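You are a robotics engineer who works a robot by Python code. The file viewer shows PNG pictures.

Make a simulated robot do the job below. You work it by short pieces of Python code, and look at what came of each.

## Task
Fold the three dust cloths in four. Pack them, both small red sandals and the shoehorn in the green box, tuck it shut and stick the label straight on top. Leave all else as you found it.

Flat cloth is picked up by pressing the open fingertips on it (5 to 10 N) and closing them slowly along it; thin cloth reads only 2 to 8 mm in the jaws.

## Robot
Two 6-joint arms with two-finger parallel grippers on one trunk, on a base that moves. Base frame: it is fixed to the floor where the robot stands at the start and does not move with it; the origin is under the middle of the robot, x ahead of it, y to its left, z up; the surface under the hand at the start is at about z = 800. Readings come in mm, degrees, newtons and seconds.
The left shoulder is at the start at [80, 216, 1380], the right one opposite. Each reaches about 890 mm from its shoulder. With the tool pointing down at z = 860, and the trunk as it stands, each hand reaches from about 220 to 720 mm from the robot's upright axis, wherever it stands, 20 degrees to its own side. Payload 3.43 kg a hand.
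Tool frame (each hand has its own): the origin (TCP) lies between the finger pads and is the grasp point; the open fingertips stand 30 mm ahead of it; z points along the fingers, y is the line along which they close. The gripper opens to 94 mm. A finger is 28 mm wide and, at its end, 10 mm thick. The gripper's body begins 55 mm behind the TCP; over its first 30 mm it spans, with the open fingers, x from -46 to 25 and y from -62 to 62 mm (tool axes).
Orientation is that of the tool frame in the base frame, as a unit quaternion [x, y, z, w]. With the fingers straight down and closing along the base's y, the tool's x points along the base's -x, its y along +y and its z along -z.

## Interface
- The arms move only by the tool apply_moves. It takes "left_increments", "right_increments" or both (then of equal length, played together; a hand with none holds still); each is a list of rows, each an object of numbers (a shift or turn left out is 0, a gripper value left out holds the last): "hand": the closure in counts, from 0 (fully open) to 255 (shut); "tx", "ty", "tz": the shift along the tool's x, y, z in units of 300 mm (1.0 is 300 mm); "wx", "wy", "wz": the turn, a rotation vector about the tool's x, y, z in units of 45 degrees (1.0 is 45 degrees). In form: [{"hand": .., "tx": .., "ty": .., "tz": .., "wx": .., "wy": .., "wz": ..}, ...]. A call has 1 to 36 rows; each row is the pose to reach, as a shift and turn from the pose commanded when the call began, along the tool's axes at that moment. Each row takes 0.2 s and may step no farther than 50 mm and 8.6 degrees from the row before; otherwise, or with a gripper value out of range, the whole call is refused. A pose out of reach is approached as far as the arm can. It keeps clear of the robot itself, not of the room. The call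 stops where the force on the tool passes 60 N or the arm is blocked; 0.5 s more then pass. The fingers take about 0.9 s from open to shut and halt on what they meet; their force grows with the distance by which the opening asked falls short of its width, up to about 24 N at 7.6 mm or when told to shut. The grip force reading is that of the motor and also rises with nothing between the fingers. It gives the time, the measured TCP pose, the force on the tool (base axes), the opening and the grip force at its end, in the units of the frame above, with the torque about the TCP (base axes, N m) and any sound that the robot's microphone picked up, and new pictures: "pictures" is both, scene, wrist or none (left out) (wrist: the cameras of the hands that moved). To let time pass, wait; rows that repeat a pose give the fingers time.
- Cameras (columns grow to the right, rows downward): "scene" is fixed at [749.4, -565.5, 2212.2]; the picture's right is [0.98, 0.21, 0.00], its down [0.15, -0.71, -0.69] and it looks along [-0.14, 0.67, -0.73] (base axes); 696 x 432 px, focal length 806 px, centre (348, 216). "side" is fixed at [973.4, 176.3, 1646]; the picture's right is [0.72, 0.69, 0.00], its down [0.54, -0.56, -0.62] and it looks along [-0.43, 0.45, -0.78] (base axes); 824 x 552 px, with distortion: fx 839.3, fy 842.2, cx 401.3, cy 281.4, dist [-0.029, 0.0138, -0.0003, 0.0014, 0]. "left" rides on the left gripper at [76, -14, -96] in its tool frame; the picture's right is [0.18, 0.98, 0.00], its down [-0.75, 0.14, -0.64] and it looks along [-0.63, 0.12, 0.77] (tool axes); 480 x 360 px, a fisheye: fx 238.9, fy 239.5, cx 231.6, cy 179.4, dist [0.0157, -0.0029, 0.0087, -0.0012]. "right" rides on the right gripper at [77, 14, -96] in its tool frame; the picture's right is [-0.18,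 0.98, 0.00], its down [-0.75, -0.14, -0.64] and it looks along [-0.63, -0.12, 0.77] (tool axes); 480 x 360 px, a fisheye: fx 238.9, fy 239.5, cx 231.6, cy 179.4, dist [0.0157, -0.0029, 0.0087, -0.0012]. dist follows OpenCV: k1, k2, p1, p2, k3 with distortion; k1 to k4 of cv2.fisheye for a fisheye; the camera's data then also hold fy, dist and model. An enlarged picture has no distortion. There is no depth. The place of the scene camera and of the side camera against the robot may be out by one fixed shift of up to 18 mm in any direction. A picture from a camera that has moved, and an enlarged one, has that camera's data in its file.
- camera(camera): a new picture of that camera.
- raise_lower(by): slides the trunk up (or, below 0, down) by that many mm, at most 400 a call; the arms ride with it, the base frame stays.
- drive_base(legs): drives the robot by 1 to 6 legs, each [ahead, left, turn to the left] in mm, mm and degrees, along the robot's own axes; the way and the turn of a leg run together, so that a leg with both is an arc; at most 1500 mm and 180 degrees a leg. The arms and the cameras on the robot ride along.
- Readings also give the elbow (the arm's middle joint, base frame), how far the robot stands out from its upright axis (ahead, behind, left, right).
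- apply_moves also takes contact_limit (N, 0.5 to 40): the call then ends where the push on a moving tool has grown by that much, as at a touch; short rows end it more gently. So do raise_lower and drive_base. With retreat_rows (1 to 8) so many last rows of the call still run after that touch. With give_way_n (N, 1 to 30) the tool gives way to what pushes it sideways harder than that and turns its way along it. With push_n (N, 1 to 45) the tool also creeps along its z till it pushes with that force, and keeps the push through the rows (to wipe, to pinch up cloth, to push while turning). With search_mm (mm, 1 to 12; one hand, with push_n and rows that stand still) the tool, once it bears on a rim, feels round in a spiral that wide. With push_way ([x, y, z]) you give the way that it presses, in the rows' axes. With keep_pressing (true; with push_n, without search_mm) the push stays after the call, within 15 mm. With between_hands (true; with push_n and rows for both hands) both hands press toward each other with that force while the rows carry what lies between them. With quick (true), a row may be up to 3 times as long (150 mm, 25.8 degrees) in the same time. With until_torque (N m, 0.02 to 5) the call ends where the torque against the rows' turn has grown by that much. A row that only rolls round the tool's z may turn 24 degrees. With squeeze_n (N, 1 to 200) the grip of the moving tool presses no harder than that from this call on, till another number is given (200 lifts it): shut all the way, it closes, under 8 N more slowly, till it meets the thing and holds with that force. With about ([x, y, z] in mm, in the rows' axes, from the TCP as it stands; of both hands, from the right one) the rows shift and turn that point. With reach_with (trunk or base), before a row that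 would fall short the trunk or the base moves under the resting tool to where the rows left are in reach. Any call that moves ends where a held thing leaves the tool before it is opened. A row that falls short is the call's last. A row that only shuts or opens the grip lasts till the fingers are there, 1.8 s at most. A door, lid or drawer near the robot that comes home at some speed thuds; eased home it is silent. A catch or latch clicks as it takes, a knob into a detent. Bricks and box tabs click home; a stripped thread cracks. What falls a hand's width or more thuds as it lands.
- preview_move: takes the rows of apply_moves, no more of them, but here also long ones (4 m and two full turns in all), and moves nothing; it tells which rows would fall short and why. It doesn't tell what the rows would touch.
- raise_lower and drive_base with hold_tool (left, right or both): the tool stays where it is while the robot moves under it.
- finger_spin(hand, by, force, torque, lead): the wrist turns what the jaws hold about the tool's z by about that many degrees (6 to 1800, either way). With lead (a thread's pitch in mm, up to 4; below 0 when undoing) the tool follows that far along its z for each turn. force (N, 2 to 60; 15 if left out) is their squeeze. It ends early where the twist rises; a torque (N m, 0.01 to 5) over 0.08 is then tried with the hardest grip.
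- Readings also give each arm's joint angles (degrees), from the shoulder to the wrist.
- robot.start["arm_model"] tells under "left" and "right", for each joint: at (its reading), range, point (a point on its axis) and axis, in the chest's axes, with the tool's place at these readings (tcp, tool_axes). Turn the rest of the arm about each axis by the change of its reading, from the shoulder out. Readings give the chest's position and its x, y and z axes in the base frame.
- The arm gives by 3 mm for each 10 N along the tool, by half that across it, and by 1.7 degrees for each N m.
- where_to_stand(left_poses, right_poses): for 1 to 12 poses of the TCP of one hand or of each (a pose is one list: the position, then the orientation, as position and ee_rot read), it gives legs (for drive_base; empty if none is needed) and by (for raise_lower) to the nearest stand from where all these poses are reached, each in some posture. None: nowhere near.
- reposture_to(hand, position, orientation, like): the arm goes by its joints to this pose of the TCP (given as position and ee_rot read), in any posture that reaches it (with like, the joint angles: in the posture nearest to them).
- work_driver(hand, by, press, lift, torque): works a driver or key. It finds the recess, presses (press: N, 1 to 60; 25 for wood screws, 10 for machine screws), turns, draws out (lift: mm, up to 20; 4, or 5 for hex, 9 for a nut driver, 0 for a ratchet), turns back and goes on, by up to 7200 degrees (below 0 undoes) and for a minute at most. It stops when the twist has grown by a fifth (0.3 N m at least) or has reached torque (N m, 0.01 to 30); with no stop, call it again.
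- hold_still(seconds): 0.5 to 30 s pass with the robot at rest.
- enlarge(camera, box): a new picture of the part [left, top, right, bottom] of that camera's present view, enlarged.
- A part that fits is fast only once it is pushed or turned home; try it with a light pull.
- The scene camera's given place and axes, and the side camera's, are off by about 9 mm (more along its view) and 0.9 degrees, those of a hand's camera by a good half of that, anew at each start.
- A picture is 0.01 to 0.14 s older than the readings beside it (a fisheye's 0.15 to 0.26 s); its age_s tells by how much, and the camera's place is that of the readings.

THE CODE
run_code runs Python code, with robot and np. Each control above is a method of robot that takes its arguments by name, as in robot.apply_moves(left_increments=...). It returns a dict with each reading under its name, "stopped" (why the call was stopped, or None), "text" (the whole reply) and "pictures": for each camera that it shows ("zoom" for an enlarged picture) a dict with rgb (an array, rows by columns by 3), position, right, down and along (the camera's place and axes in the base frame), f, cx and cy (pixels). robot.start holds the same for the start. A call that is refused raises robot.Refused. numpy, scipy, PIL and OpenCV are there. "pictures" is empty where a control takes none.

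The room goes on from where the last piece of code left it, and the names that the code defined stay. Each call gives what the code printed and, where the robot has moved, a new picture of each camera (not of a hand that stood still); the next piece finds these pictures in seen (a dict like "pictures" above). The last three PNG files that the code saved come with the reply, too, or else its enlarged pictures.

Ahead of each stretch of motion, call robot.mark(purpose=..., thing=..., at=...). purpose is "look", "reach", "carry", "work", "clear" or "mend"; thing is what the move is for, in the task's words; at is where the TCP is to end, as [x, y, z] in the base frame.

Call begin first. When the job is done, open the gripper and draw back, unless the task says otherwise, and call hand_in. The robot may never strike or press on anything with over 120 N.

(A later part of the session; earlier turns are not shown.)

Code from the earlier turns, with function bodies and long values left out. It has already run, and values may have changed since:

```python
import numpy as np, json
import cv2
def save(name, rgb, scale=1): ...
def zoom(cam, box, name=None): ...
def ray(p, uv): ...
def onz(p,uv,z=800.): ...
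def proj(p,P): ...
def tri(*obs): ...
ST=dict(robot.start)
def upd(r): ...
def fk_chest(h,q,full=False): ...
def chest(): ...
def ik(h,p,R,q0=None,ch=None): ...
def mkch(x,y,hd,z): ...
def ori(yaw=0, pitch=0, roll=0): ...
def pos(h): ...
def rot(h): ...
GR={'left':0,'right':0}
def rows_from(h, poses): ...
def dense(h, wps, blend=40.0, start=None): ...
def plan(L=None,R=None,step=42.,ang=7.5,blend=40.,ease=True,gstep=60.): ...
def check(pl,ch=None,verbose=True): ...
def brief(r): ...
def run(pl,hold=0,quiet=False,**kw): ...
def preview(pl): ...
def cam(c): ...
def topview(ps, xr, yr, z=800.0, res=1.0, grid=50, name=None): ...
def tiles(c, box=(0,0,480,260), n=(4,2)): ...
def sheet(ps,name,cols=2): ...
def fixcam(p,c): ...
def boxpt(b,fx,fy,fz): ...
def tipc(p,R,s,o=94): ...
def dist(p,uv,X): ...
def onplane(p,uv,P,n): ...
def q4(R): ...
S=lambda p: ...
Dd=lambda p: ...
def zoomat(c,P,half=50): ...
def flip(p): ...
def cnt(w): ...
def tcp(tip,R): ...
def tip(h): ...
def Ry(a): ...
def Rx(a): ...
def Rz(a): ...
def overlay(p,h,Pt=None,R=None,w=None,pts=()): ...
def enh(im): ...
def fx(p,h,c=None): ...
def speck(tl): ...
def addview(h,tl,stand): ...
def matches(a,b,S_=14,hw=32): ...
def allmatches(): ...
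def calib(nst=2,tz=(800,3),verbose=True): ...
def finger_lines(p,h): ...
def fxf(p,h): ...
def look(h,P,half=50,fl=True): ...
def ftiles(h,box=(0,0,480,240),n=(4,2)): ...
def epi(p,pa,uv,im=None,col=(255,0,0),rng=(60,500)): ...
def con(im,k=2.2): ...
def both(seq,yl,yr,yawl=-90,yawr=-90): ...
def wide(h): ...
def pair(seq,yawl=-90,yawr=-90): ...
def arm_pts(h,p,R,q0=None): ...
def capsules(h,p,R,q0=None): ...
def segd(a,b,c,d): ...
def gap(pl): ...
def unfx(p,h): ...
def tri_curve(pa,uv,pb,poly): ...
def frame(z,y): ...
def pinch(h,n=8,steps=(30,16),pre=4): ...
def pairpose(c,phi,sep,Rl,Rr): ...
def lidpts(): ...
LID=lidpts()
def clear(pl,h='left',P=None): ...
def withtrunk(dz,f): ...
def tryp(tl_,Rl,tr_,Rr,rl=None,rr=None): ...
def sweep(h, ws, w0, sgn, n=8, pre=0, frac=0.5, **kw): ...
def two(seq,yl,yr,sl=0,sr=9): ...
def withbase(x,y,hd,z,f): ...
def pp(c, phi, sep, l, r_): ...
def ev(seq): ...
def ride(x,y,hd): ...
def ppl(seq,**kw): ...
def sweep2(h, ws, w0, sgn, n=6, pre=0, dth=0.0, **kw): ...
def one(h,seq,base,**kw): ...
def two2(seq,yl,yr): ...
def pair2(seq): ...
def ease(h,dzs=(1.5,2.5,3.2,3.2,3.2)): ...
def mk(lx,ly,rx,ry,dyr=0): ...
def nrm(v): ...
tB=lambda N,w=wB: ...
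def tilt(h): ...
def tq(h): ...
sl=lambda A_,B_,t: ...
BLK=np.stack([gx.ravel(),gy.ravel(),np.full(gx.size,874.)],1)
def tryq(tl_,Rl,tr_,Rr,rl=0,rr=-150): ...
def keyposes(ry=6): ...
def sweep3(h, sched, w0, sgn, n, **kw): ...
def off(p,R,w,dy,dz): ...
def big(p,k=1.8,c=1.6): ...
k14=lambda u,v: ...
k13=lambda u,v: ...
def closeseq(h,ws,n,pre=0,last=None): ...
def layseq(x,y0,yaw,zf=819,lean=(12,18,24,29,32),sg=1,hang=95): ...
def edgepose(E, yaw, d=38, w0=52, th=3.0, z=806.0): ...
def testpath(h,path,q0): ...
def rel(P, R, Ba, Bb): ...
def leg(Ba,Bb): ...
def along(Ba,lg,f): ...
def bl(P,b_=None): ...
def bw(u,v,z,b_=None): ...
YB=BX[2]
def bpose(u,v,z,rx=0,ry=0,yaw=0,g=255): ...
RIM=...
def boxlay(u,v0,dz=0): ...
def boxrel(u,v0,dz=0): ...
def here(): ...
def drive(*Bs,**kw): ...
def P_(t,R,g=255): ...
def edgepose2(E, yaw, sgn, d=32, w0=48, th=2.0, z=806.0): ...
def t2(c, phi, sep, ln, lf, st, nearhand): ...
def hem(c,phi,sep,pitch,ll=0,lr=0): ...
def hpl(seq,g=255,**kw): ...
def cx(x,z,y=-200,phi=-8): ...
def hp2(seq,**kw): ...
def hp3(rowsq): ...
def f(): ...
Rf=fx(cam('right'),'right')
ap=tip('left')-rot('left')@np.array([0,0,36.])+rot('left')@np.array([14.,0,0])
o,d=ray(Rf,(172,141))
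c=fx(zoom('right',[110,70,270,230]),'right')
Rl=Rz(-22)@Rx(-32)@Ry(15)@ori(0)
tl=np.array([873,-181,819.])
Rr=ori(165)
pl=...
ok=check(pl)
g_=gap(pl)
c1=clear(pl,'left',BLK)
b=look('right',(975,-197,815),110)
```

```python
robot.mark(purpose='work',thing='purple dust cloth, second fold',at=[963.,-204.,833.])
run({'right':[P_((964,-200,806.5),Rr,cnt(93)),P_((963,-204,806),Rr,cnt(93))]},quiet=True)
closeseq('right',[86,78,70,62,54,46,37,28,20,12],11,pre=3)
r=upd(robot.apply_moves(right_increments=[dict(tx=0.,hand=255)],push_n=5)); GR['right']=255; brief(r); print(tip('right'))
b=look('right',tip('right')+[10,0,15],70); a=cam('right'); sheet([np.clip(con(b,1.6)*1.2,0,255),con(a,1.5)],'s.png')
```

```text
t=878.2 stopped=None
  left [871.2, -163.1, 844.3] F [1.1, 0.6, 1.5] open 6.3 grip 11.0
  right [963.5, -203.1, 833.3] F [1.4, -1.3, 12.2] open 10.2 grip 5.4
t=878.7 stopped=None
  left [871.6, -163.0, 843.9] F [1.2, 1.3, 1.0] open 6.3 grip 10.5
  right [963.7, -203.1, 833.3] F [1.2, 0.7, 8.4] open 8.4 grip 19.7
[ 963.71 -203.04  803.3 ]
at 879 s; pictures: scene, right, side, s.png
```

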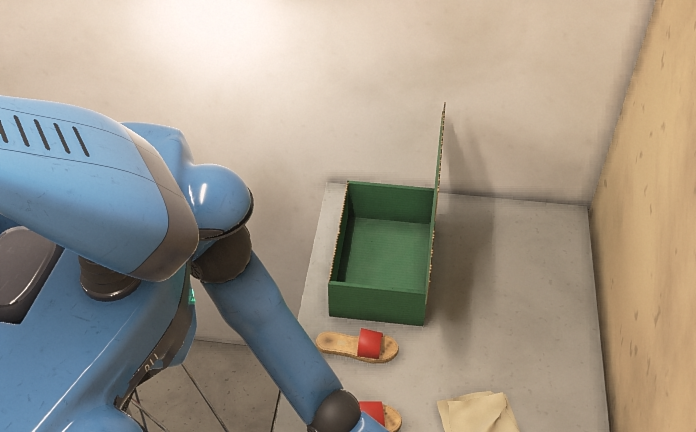

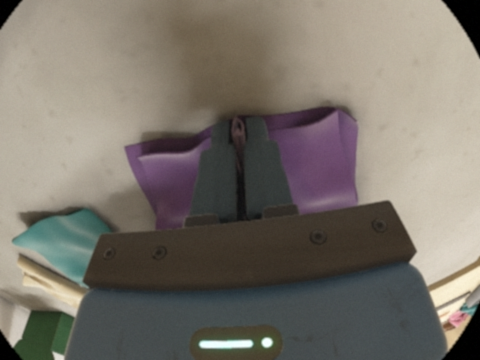

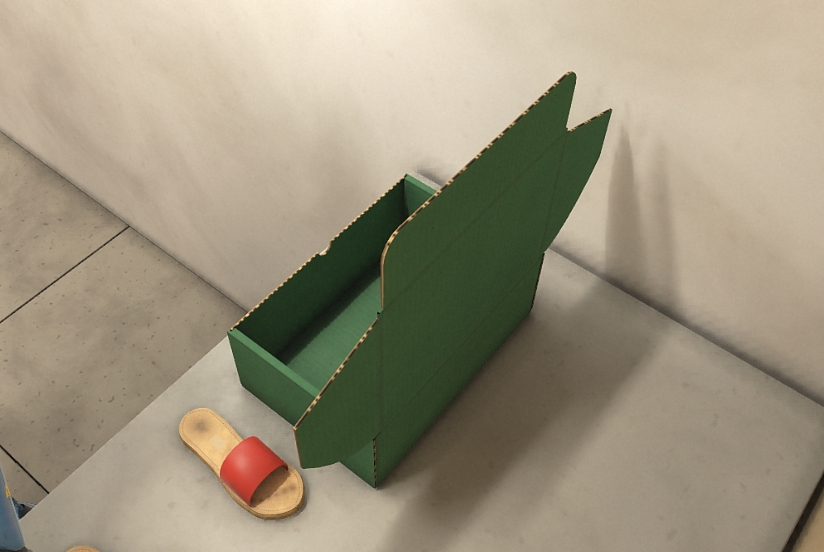

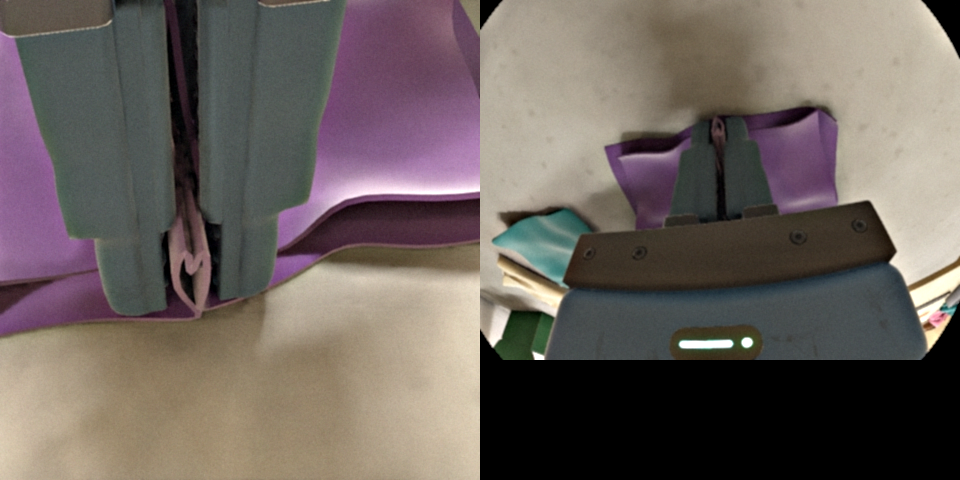

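```python
BB=(62,428,16.)
def ppb(u,z,lean,out=9,v=155,sep=94):
    return (bw(u,v,z),-90+YB,sep,(lean,out),(lean,-out))
def ppw(seq,g=255,**kw):
    L=[];R=[]
    for s in seq:
        a,Rl,b,Rr=pp(*s[:5]); gg=s[5] if len(s)>5 else g; L.append((tcp(a,Rl),Rl,gg)); R.append((tcp(b,Rr),Rr,gg))
    return plan(L=L,R=R,**kw)
def f():
    for s in [ppb(100,1040,32),ppb(165,935,32),ppb(150,903,30),ppb(95,862,16),ppb(77,826,1),ppb(77,930,8)]:
        a,Rl,b,Rr=pp(*s); qs=[]
        for h,t_,R0,r0 in (('left',a,Rl,-90),('right',b,Rr,-90)):
            q,e=ik(h,tcp(t_,R0),R0,[0,30,0,80,0,-90,r0]); qs.append('%s e%.0f %s'%(h[0],e,np.round(q)))
        print(s[0].round(),qs); tryq(a,Rl,b,Rr,rl=-90,rr=-90)
withbase(*BB,1400,f)
cc,_=rel(bw(100,155,1040),np.eye(3),BB,here()); print(cc)
```

```text
[ 588.  590. 1040.] ['l e0 [-15.  13.   0. 118.   7. -99. -86.]', 'r e0 [ -27.   12.    0.  120.  -12. -100.  -59.]']
   ['l e0 q4 118 q7 -86', 'r e0 q4 120 q7 -59'] gap 19 lid 89 blkR 563 blkL 786
[653. 595. 935.] ['l e0 [-14.  16.   0.  94.   8. -77. -90.]', 'r e0 [-22.  13.   0.  98.  -9. -79. -60.]']
   ['l e0 q4 94 q7 -90', 'r e0 q4 98 q7 -60'] gap 19 lid 24 blkR 553 blkL 760
[638. 594. 903.] ['l e0 [-14.  13.   0.  92.   8. -75. -90.]', 'r e0 [-22.  11.   0.  95.  -9. -76. -59.]']
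   ['l e0 q4 92 q7 -90', 'r e0 q4 95 q7 -59'] gap 19 lid 35 blkR 553 blkL 756
[583. 590. 862.] ['l e0 [-14.  13.   0.  90.   8. -86. -88.]', 'r e0 [-22.  10.   0.  93.  -1. -85. -57.]']
   ['l e0 q4 90 q7 -88', 'r e0 q4 93 q7 -57'] gap 19 lid 64 blkR 553 blkL 753
[565. 589. 826.] ['l e0 [-14.  20.   0.  75.   9. -93. -87.]', 'r e0 [-19.  16.   0.  81.   7. -91. -58.]']
   ['l e0 q4 75 q7 -87', 'r e0 q4 81 q7 -58'] gap 19 lid 55 blkR 550 blkL 749
[565. 589. 930.] ['l e0 [ -14.   17.    0.   97.    9. -105.  -85.]', 'r e0 [ -21.   14.    0.  101.    3. -104.  -56.]']
   ['l e0 q4 97 q7 -85', 'r e0 q4 101 q7 -56'] gap 19 lid 67 blkR 553 blkL 764
[ 836.18   13.19 1040.  ]
at 879 s; pictures: none, as the robot has not moved
```

```python
pl=ppw([((919,-190,840),-19,94,(-23,14),(0,-2))],step=14,ang=5); ok=check(pl); g_=gap(pl); clear(pl,'left',BLK); assert ok and g_>5
def f():
    c0=(919,-190,1003); sav={h:(ST[h+'_position'],ST[h+'_ee_rot'],ST[h+'_joint angles']) for h in ('left','right')}
    for s in [(c0,-19,94,(-23,14),(0,-2)),((900,-150,1015),-42,94,(-4,14),(10,-4)),((865,-70,1030),-72,94,(18,12),(24,-7)),((836,13,1042),-101.4,94,(32,9),(32,-9))]:
        a,Rl,b,Rr=pp(*s); print(s[1],[np.round(ik(h,tcp(t_,R0),R0,[0,30,0,80,0,-90,r0])[0]) for h,t_,R0,r0 in (('left',a,Rl,-20),('right',b,Rr,-120))]); tryq(a,Rl,b,Rr,rl=-20,rr=-120)
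withbase(*here(),1400,f)
```

```text
left 4 rows; worst ik err 0.0 
   qmin [-30.93  36.68   0.    69.06  18.81 -90.91  13.87] qmax [-28.53  38.08   0.    72.19  27.13 -86.02  18.05] 
   qend [-30.93  38.08   0.    72.19  18.81 -90.91  18.05]
right 4 rows; worst ik err 0.0 
   qmin [  -0.85   44.52    0.     59.28    0.22 -109.14 -163.09] qmax [  -0.48   46.84    0.     60.39    0.73 -104.13 -160.  ] 
   qend [  -0.48   46.84    0.     60.39    0.73 -109.14 -160.  ]
least gap between arms 12 (parts 3,1) at row 3
left arm to obstacle: 47 (part 6, row 0)
-19 [array([-31.,  38.,   0.,  72.,  19., -91.,  18.]), array([  -0.,   47.,    0.,   60.,    1., -109., -160.])]
   ['l e0 q4 72 q7 18', 'r e0 q4 60 q7 -160'] gap 12 lid 242 blkR 204 blkL 143
-42 [array([ -32.,   37.,    0.,   80.,    7., -104.,   -8.]), array([   1.,   38.,    0.,   79.,   11., -113., -134.])]
   ['l e0 q4 80 q7 -8', 'r e0 q4 79 q7 -134'] gap 19 lid 243 blkR 190 blkL 152
-72 [array([ -28.,   24.,    0.,  103.,   -4., -106.,  -48.]), array([  -6.,   21.,    0.,  108.,   12., -106.,  -98.])]
   ['l e0 q4 103 q7 -48', 'r e0 q4 108 q7 -98'] gap 21 lid 230 blkR 169 blkL 194
-101.4 [array([-15.,  13.,   0., 119.,   7., -99., -86.]), array([ -27.,   12.,    0.,  120.,  -12., -101.,  -59.])]
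   ['l e0 q4 119 q7 -86', 'r e0 q4 120 q7 -59'] gap 19 lid 179 blkR 192 blkL 258
at 879 s; pictures: none, as the robot has not moved
```

```python
robot.mark(purpose='carry',thing='purple dust cloth',at=[565.,589.,856.])
pl=ppw([((919,-190,838),-20,94,(-26,14),(0,-2))],step=14,ang=5); assert check(pl,verbose=False) and gap(pl)>10
r=run(pl,quiet=True); print(r['stopped'])
r=upd(robot.raise_lower(by=163)); print(r['stopped'],r['chest position'])
pl=ppw([((900,-150,1015),-42,94,(-6,14),(10,-4)),((865,-70,1030),-72,94,(18,12),(24,-7)),((836,13,1042),-101.4,94,(32,9),(32,-9))],step=30,ang=6.5)
ok=check(pl); g_=gap(pl); assert ok and g_>10
r=run(pl)
a=look('left',(845,40,990),95); b=look('right',(840,-20,990),95); sheet([con(a,1.5),con(b,1.5)],'s.png')
```

```text
least gap between arms 17 (parts 5,3) at row 0
None
None [287.4, -1.2, 1398.7]
left 17 rows; worst ik err 0.0 
   qmin [ -30.41   12.96    0.     72.39   -3.8  -107.3   -86.03] qmax [-14.88  37.73   0.   119.06  21.36 -91.45  14.1 ] 
   qend [-14.88  12.96   0.   119.06   7.4  -99.53 -86.03]
right 17 rows; worst ik err 0.0 
   qmin [ -27.17   12.24    0.     62.26  -12.16 -112.97 -157.03] qmax [   0.5    45.54    0.    120.12   13.75 -100.98  -59.42] 
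   qend [ -27.17   12.24    0.    120.12  -12.16 -100.98  -59.42]
least gap between arms 17 (parts 5,5) at row 13
t=886.6 stopped=None
  left [830.3, 66.5, 1068.9] F [1.6, -1.7, 2.2] open 6.3 grip 10.4
  right [810.8, -33.0, 1068.6] F [0.4, 1.6, -0.4] open 8.4 grip 19.5
at 887 s; pictures: scene, right, left, side, s.png
```

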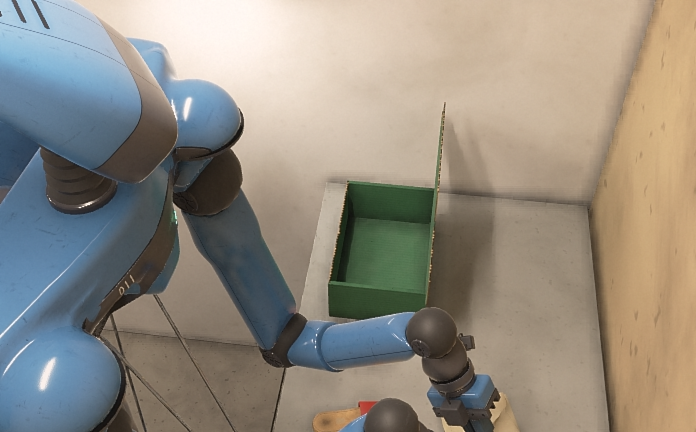

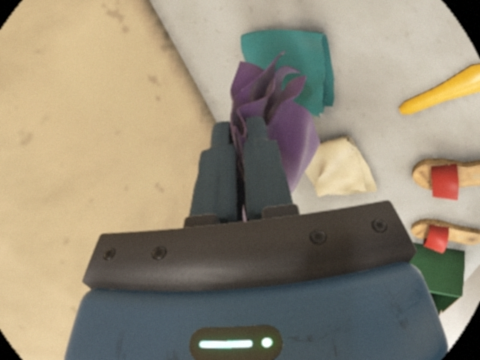

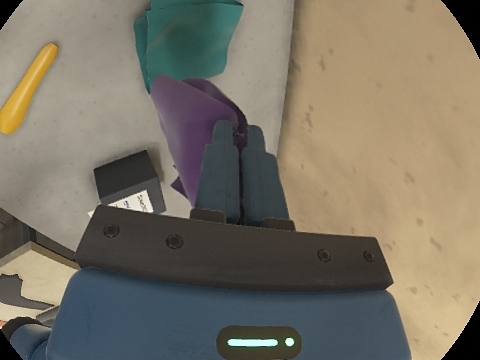

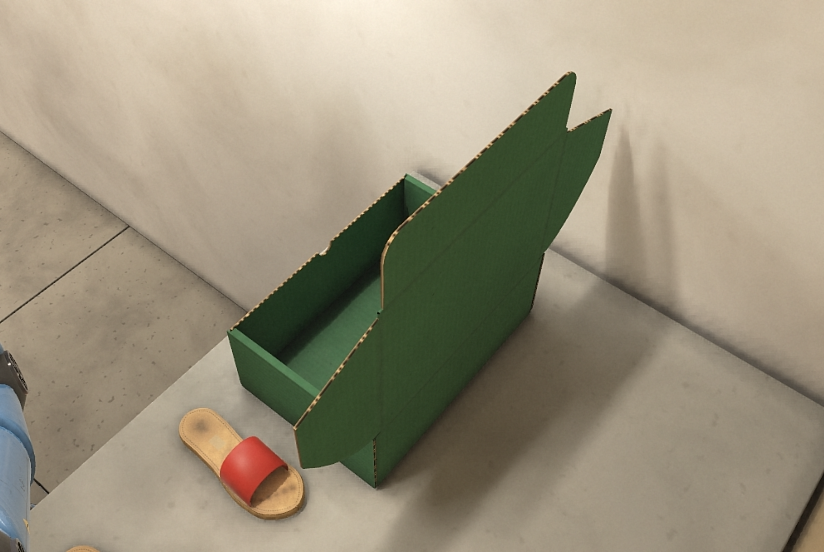

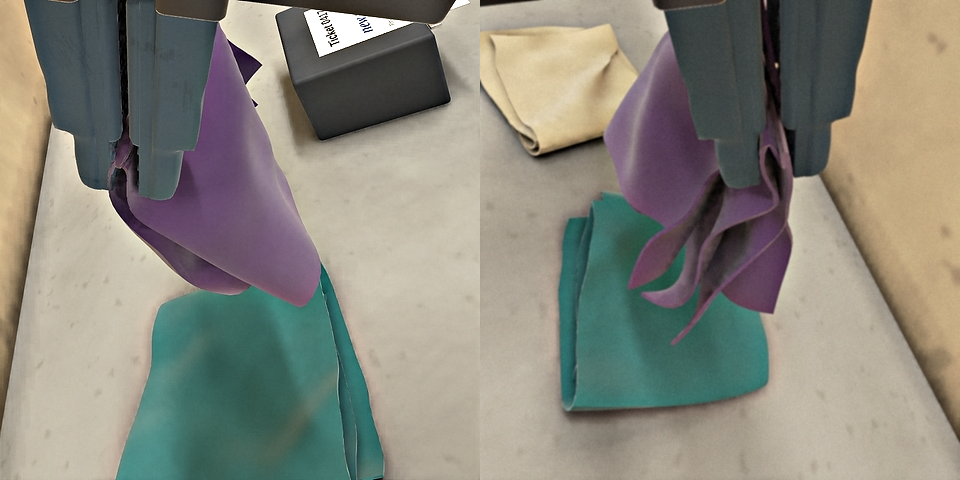

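```python
r=drive((70,120,4.),BB)
print(bl(tip('left')),bl(tip('right')))
a=S(zoom('scene',[330,150,450,290])); b=look('left',bw(100,180,960),110); c=look('right',bw(100,130,960),110); sheet([np.clip(con(a,1.4)*1.3,0,255),con(b,1.4),con(c,1.4)],'s.png')
```

```text
t=892.3 stopped=None
  left [563.4, 636.7, 1069.0] F [0.6, -0.9, 1.7] open 6.3 grip 10.2
  right [572.0, 535.3, 1068.5] F [-1.0, 0.5, -1.2] open 8.4 grip 19.9
base [58.0, 421.5, 15.8] chest [58.8, 424.3, 1398.8]
[  94.99  198.43 1043.96] [  96.08  106.13 1043.4 ]
at 893 s; pictures: scene, right, left, side, s.png
```

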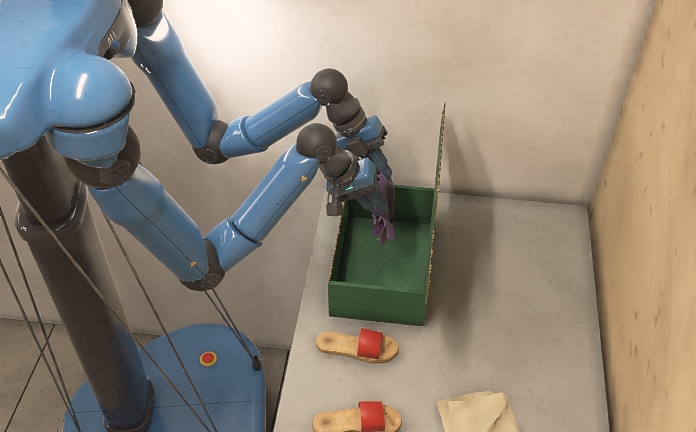

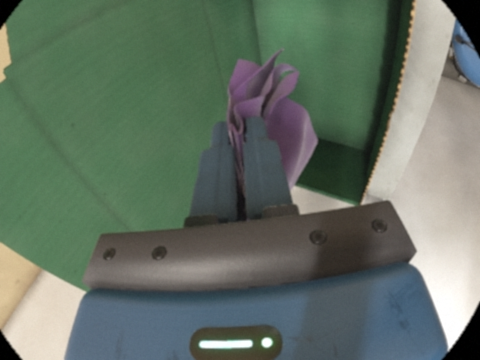

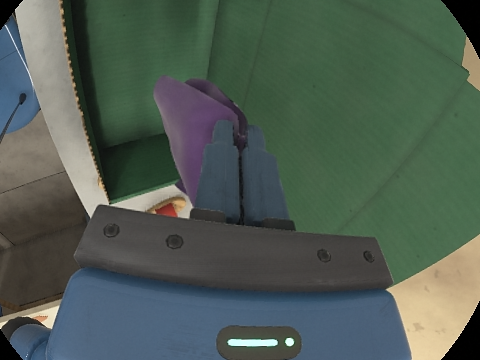

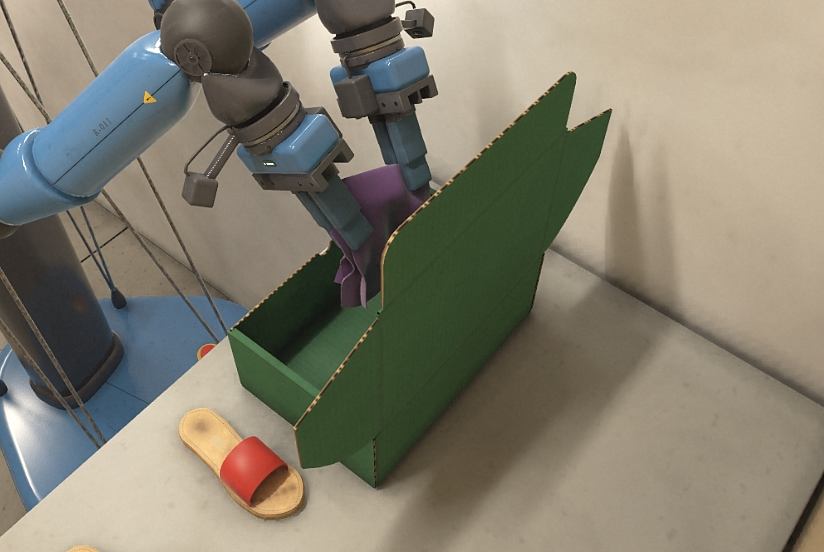

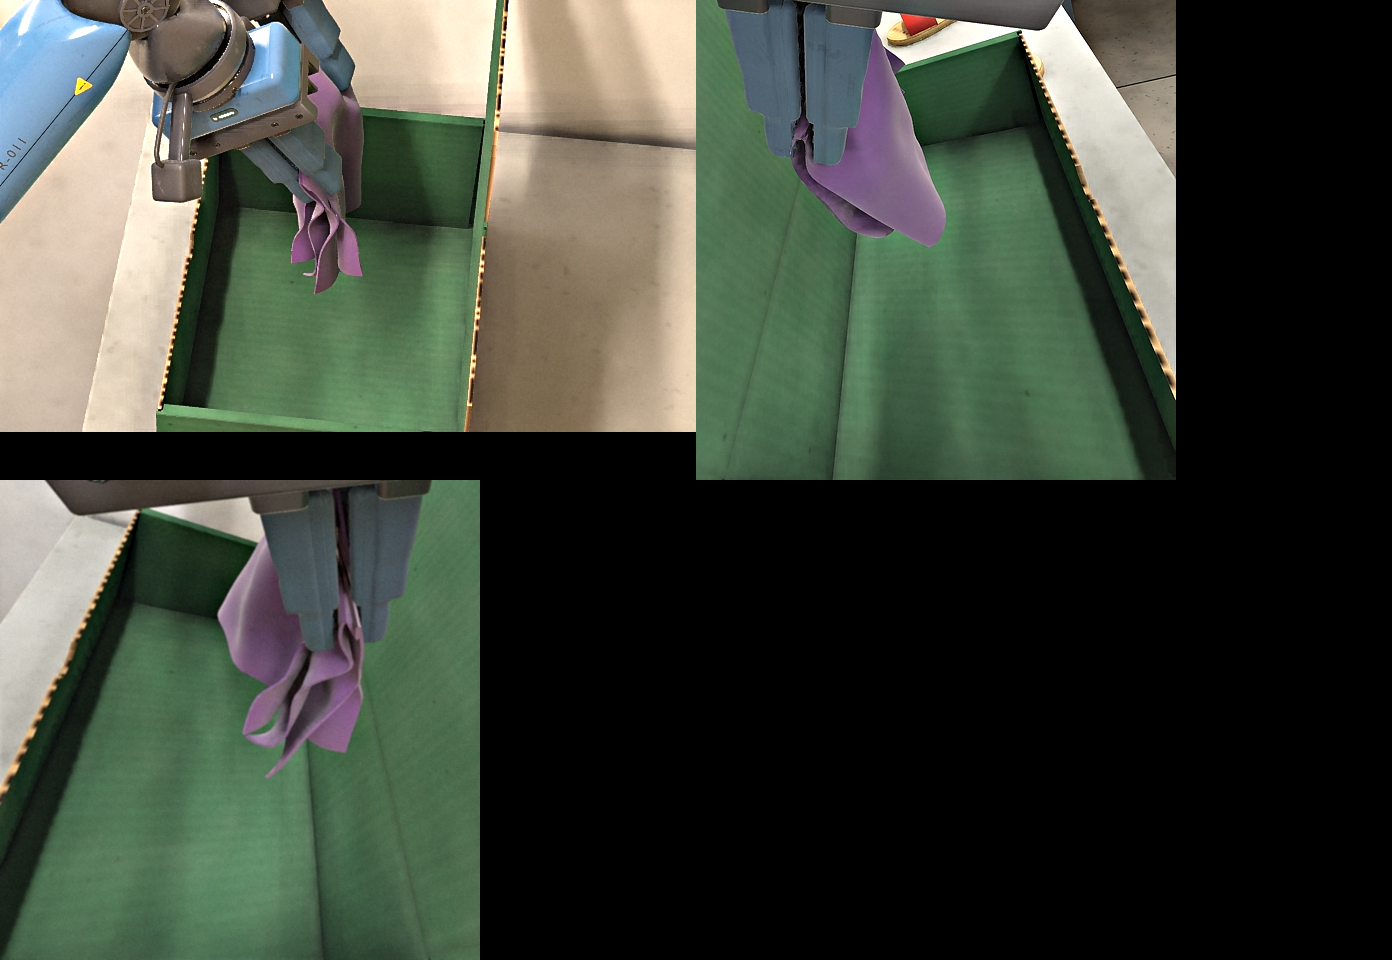

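```python
for s_,r_ in [((291,262),(244,255)),((303,272),(247,258)),((316,293),(267,298)),((361,275),(346,272))]:
    X,e=tri((a,s_),(c,r_)); print(bl(X).round(),e.round(1))
X,e=tri((b,(933-696,246)),(c,(220,133))); print('near crease end',bl(X).round(),e.round(1))
X,e=tri((b,(885-696,236)),(a,(360,207))); print('far crease end',bl(X).round(),e.round(1))
# box corners as the hand cameras see them
print('rim FR',bl(onz(b,(1021-696,33),913)).round(1),'floor FR',bl(onz(b,(1040-696,124),804)).round(1),'rim FL',bl(onz(c,(139,30),913)).round(1),'floor FL',bl(onz(c,(133,123),804)).round(1))
print('back floor line',bl(onz(b,(833-696,470),804)).round(1),bl(onz(b,(855-696,250),804)).round(1),bl(onz(c,(322,470),804)).round(1),'front rim',bl(onz(b,(1172-696,390),913)).round(1),bl(onz(c,(5,310),913)).round(1))
```

```text
[ 77.  82. 987.] [0.3 0.3]
[ 84.  89. 970.] [0.1 0.1]
[ 95.  74. 968.] [0.1 0.1]
[124.  77. 987.] [0.7 0.7]
near crease end [ 79. 193. 932.] [3.9 3.9]
far crease end [113. 186. 934.] [1.7 1.7]
rim FR [  0.2   2.6 913. ] floor FR [  6.7  12.8 804. ] rim FL [  1.4 304.4 913. ] floor FL [ 19.3 296.5 804. ]
back floor line [202.3 279.2 804. ] [201.9 126.3 804. ] [201.5  28.5 804. ] front rim [  1.7 244.1 913. ] [  0.9  89.  913. ]
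at 893 s; pictures: none, as the robot has not moved
```

```python
def bpair(l,r_,lean,outl=9,outr=9,g=255,gr=None):
    Z=Rz(-90+YB); Rl=Z@Rx(lean[0] if np.ndim(lean) else lean)@Ry(outl)@ori(0); Rr=Z@Rx(lean[1] if np.ndim(lean) else lean)@Ry(-outr)@ori(180)
    return P_(bw(*l),Rl,g),P_(bw(*r_),Rr,g if gr is None else gr)
def bplan(seq,**kw):
    w=[bpair(*s) for s in seq]; return plan(L=[x[0] for x in w],R=[x[1] for x in w],**kw)
vl,vr=208,118
seq=[((150,vl,990),(150,vr,964),40,6,13),((160,vl,935),(160,vr,906),42,5,13),((158,vl,906),(159,vr,876),42,5,13),((130,vl,901),(136,vr,869),36,5,12),((98,vl,878),(112,vr,852),20,6,10),((68,vl,841),(90,vr,827),3,7,9)]
pl=bplan(seq,step=16,ang=5,blend=8)
ok=check(pl); g_=gap(pl); cs=[clear(pl,h,P) for h in ('left','right') for P in (LID,RIM)]
```

```text
left 21 rows; worst ik err 0.0 
   qmin [-15.67   7.56   0.    81.34   2.76 -97.76 -88.57] qmax [-14.17  17.16   0.   118.41   7.12 -61.45 -86.48] 
   qend [-14.17  17.16   0.    81.34   6.88 -95.2  -87.07]
right 21 rows; worst ik err 0.0 
   qmin [-26.96   6.36   0.    77.53 -13.73 -98.75 -59.46] qmax [-20.27  17.91   0.   119.01   6.05 -56.47 -55.58] 
   qend [-20.27  17.91   0.    77.53   6.05 -88.12 -57.9 ]
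least gap between arms 13 (parts 5,5) at row 20
left arm to obstacle: 33 (part 7, row 10)
left arm to obstacle: 2 (part 4, row 20)
right arm to obstacle: 32 (part 7, row 10)
right arm to obstacle: 10 (part 4, row 17)
at 893 s; pictures: none, as the robot has not moved
```

```python
assert ok and g_>8
r=run(pl)
b=look('left',bw(105,200,815),150); c=look('right',bw(115,100,815),150); a=S(zoom('scene',[330,170,450,290])); sheet([np.clip(con(b,1.4)*1.2,0,255),con(c,1.4),np.clip(con(a,1.4)*1.3,0,255)],'s.png')
```

```text
t=897.2 stopped=None
  left [549.8, 643.7, 871.2] F [2.9, -0.2, 0.7] open 6.3 grip 10.3
  right [579.1, 547.1, 856.9] F [0.6, 0.4, -0.4] open 8.1 grip 18.5
at 897 s; pictures: scene, right, left, side, s.png
```

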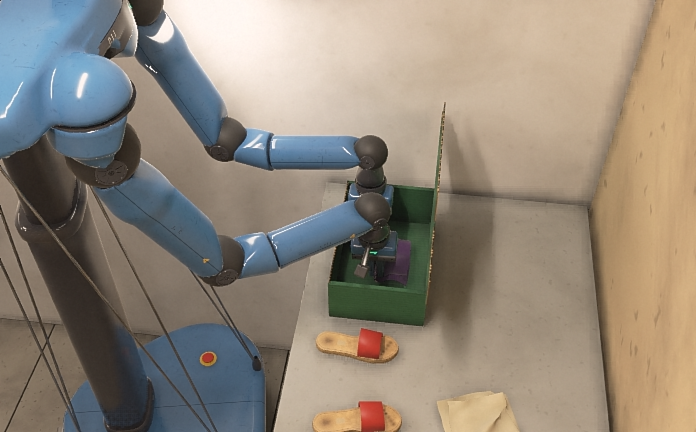

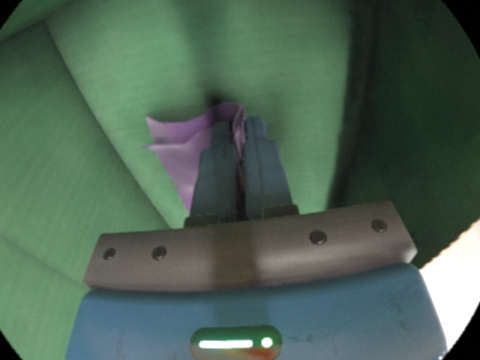

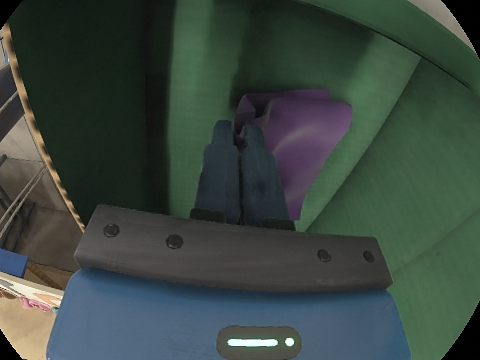

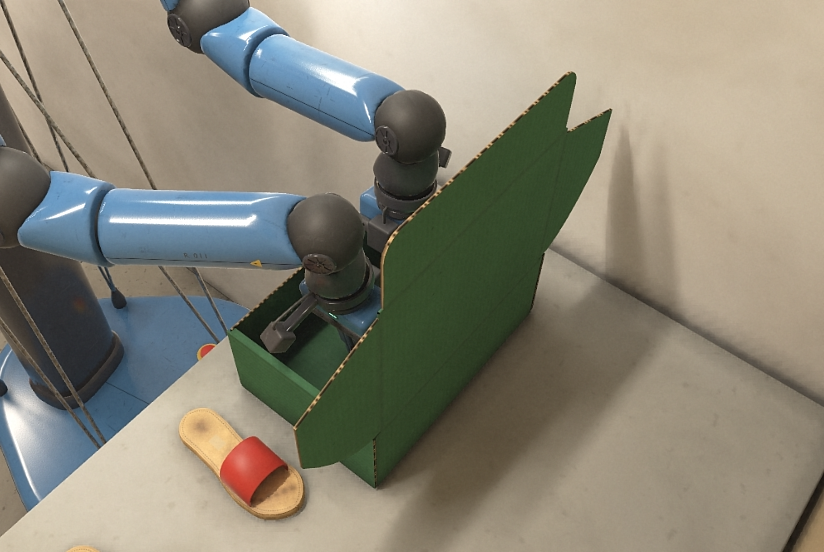

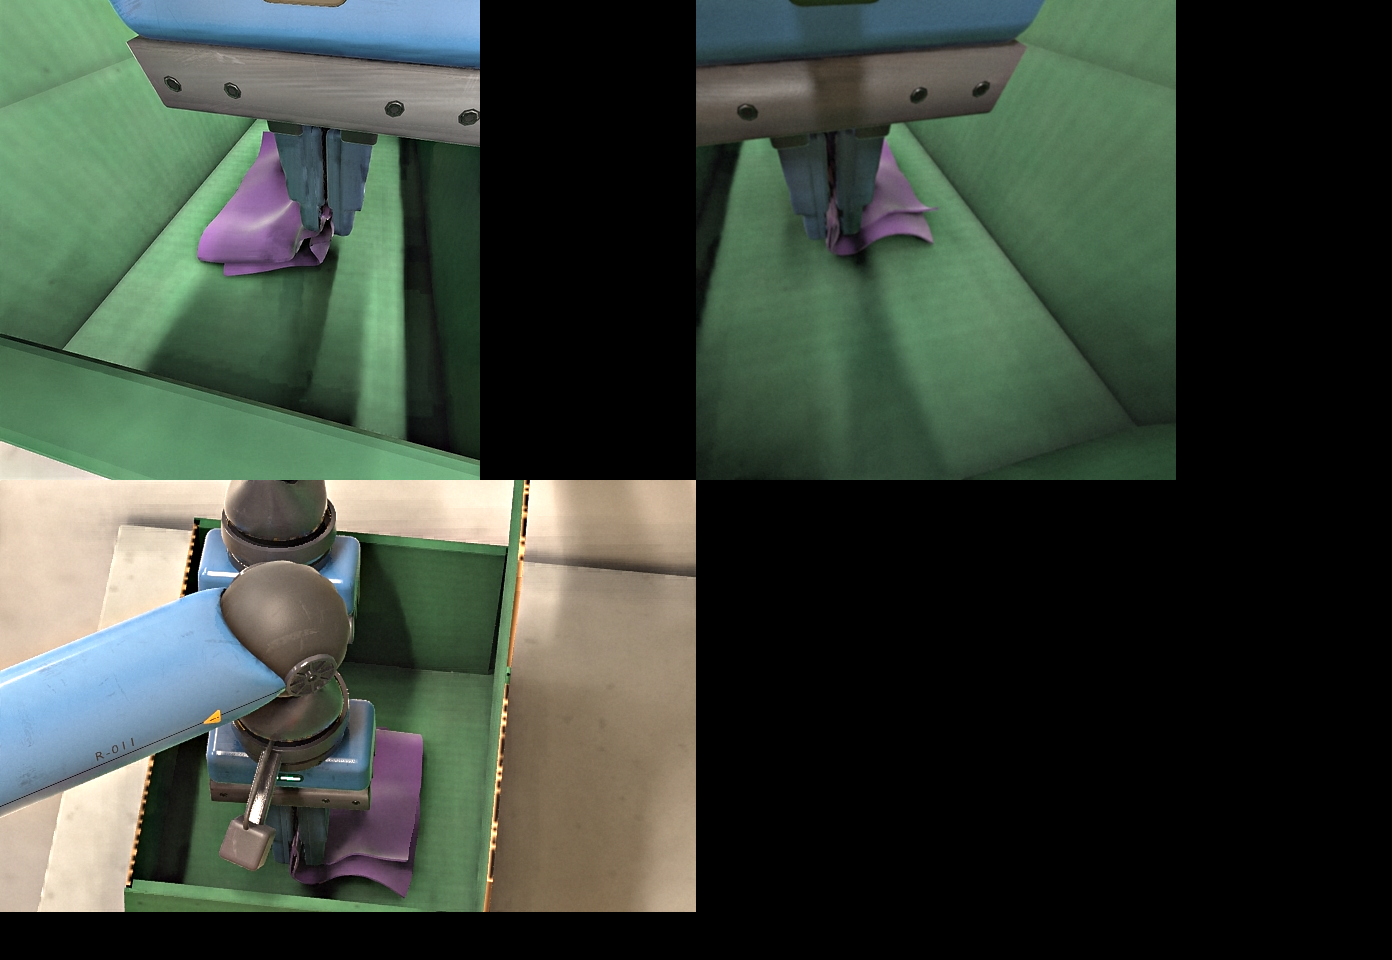

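```python
b=look('left',bw(105,215,815),70); c=look('right',bw(118,95,812),60); a=S(zoom('scene',[368,236,428,290])); sheet([np.clip(con(b,1.6)*1.3,0,255),con(c,1.6),np.clip(con(a,1.6)*1.4,0,255)],'s.png')
```

```text
at 897 s; pictures: s.png
```

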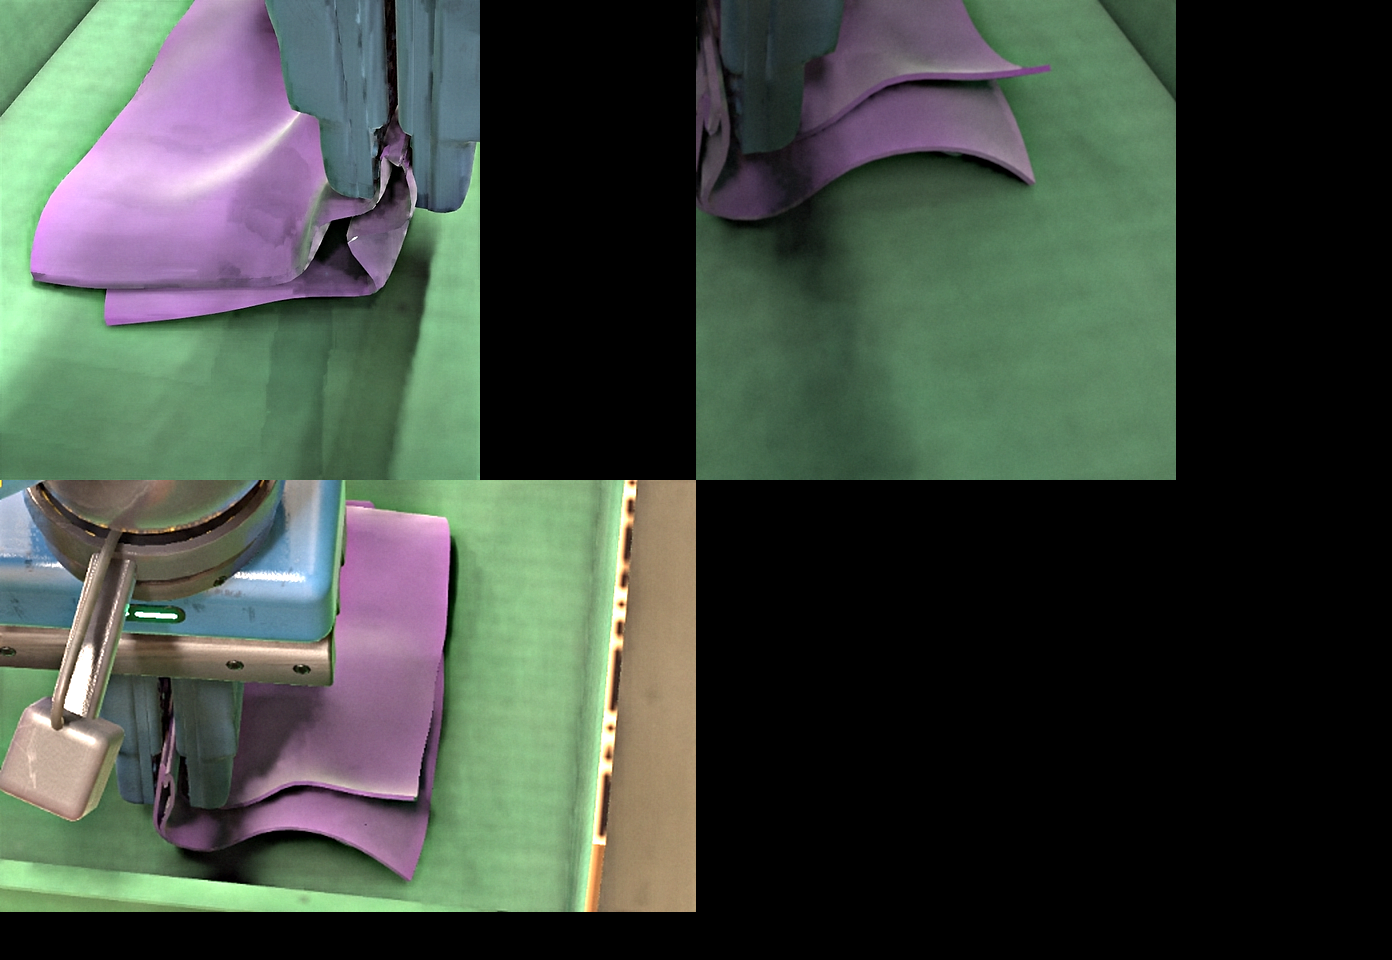

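```python
seq=[((68,vl,841),(88,vr,827),3,7,9,cnt(20)),((67,vl,841),(84,vr,828),3,7,9,cnt(42)),((66,vl,843),(78,vr,832),2,7,9,cnt(64)),((64,vl,850),(72,vr,842),2,7,9,cnt(68)),((62,vl+1,868),(66,vr-1,862),3,7,9,cnt(68)),((62,vl+3,895),(63,vr-4,892),6,7,9,cnt(68)),((64,vl+5,925),(64,vr-7,925),10,7,9,cnt(66)),((66,vl+6,945),(66,vr-9,945),13,7,9,cnt(64))]
w=[bpair(*s) for s in seq]; pl={'left':[x[0] for x in w],'right':[x[1] for x in w]}
ok=check(pl); g_=gap(pl); cs=[clear(pl,h,RIM) for h in ('left','right')]; assert ok and g_>8
robot.mark(purpose='clear',thing='purple dust cloth',at=[float(v) for v in pl['left'][-1][0]])
r=run(pl)
b=look('left',bw(100,170,810),85); c=look('right',bw(100,150,810),85); a=S(zoom('scene',[335,205,435,295])); sheet([np.clip(con(b,1.6)*1.3,0,255),con(c,1.6),np.clip(con(a,1.6)*1.4,0,255)],'s.png')
```

```text
left 8 rows; worst ik err 0.0 
   qmin [ -14.09   13.64    0.     81.32    6.86 -104.79  -87.13] qmax [-13.49  17.46   0.   104.45   7.   -95.23 -86.54] 
   qend [ -13.49   13.64    0.    104.45    6.86 -104.79  -86.64]
right 8 rows; worst ik err 0.0 
   qmin [ -24.09   12.01    0.     77.96   -0.23 -102.76  -57.68] qmax [-20.5   17.63   0.   106.51   6.48 -88.25 -54.89] 
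   qend [ -24.09   12.01    0.    106.51   -0.23 -102.76  -55.15]
least gap between arms 12 (parts 5,5) at row 3
left arm to obstacle: 2 (part 4, row 1)
right arm to obstacle: 4 (part 4, row 2)
t=899.4 stopped=None
  left [542.6, 650.1, 973.5] F [1.5, 0.7, -1.0] open 64.8 grip 0.1
  right [551.5, 536.6, 973.4] F [0.8, 0.9, 1.6] open 65.4 grip 0.1
at 899 s; pictures: scene, right, left, side, s.png
```

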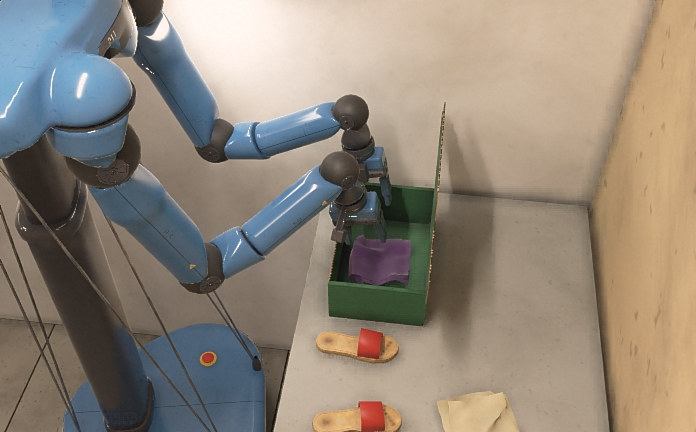

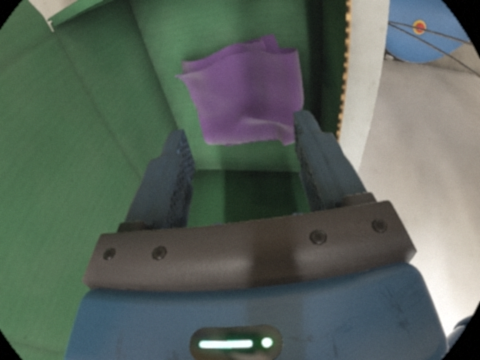

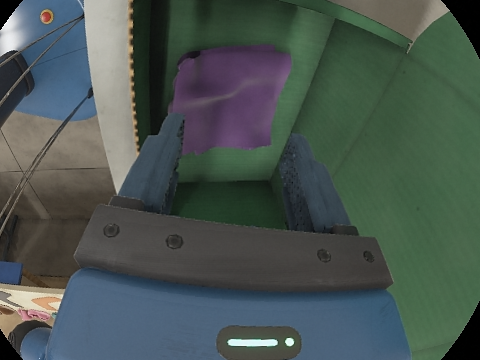

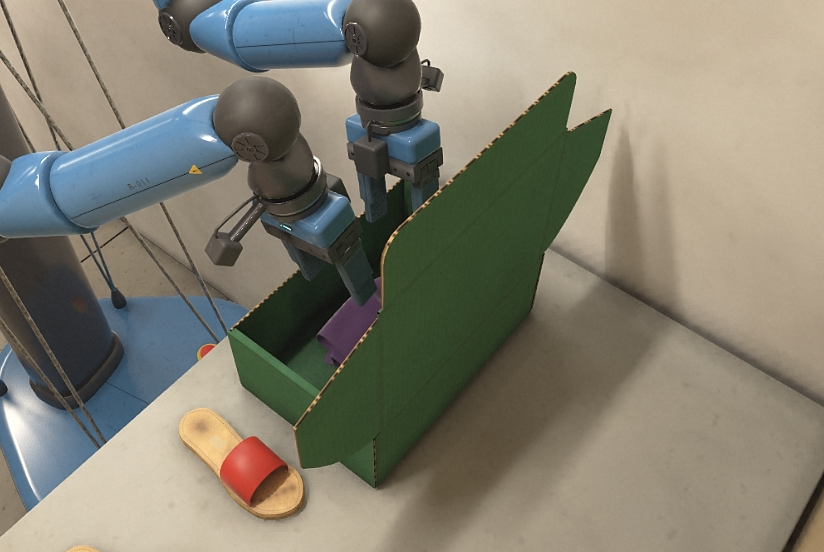

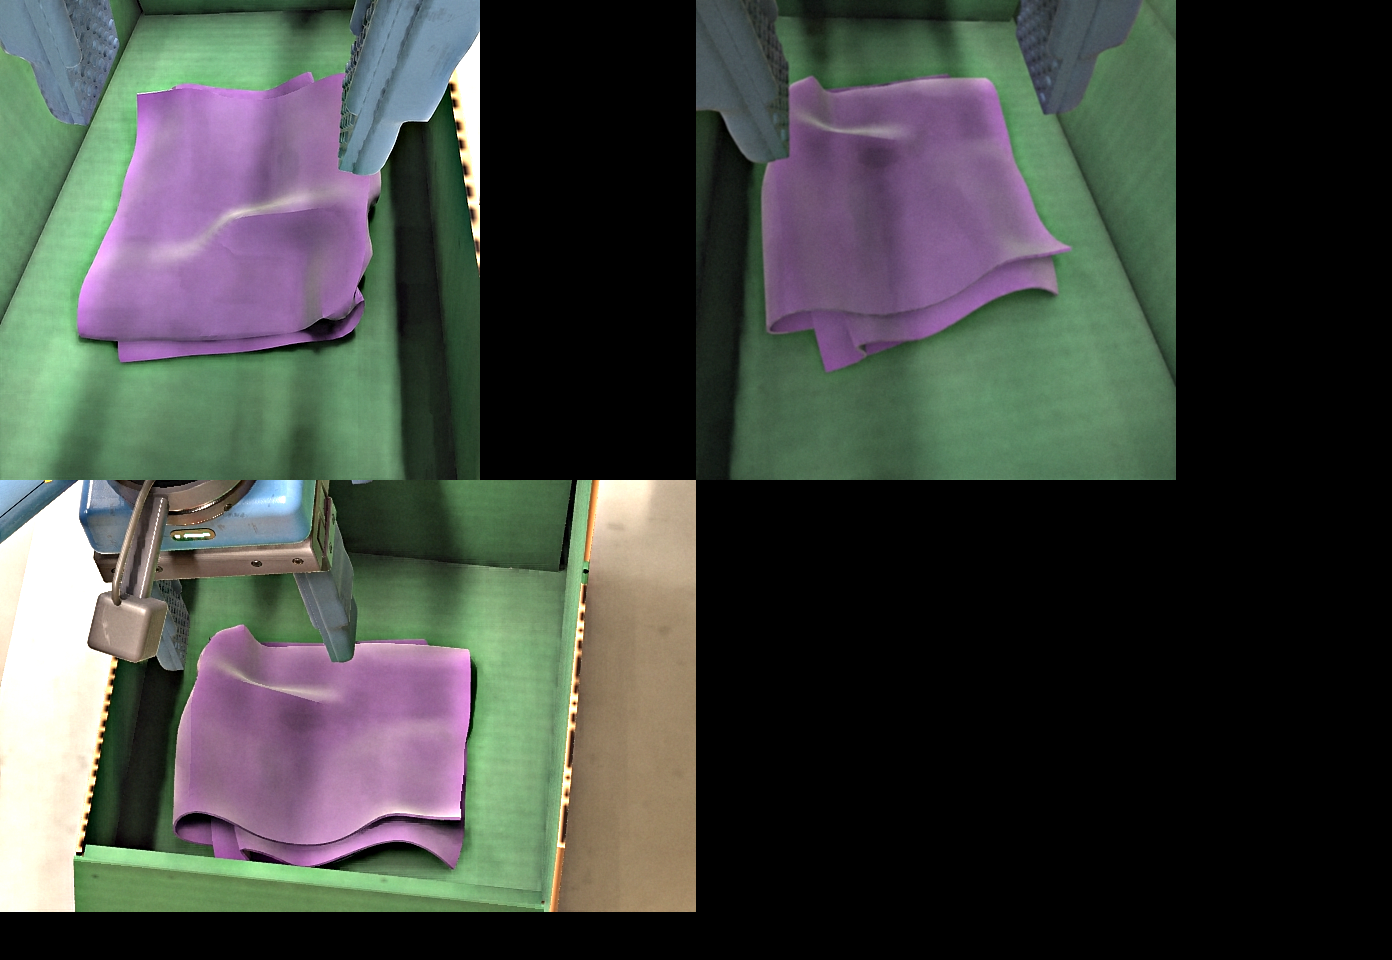

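```python
c=look('right',bw(125,85,812),32); c2=look('right',bw(55,80,812),32); a=Dd(zoom('side',[305,270,395,375])); a2=S(zoom('scene',[372,262,416,292]))
sheet([np.clip(con(x,1.7)*1.3,0,255) for x in (c,c2,a,a2)],'s.png')
Rf=fx(cam('right'),'right')
for uv in [(177,76),(196,75),(297,52),(274,37),(206,143),(290,145)]: print(uv,bl(onz(Rf,uv,812)).round())
```

```text
(177, 76) [169. 121. 812.]
(196, 75) [144. 123. 812.]
(297, 52) [ 29. 104. 812.]
(274, 37) [ 51.  87. 812.]
(206, 143) [161. 231. 812.]
(290, 145) [ 41. 234. 812.]
at 899 s; pictures: s.png
```

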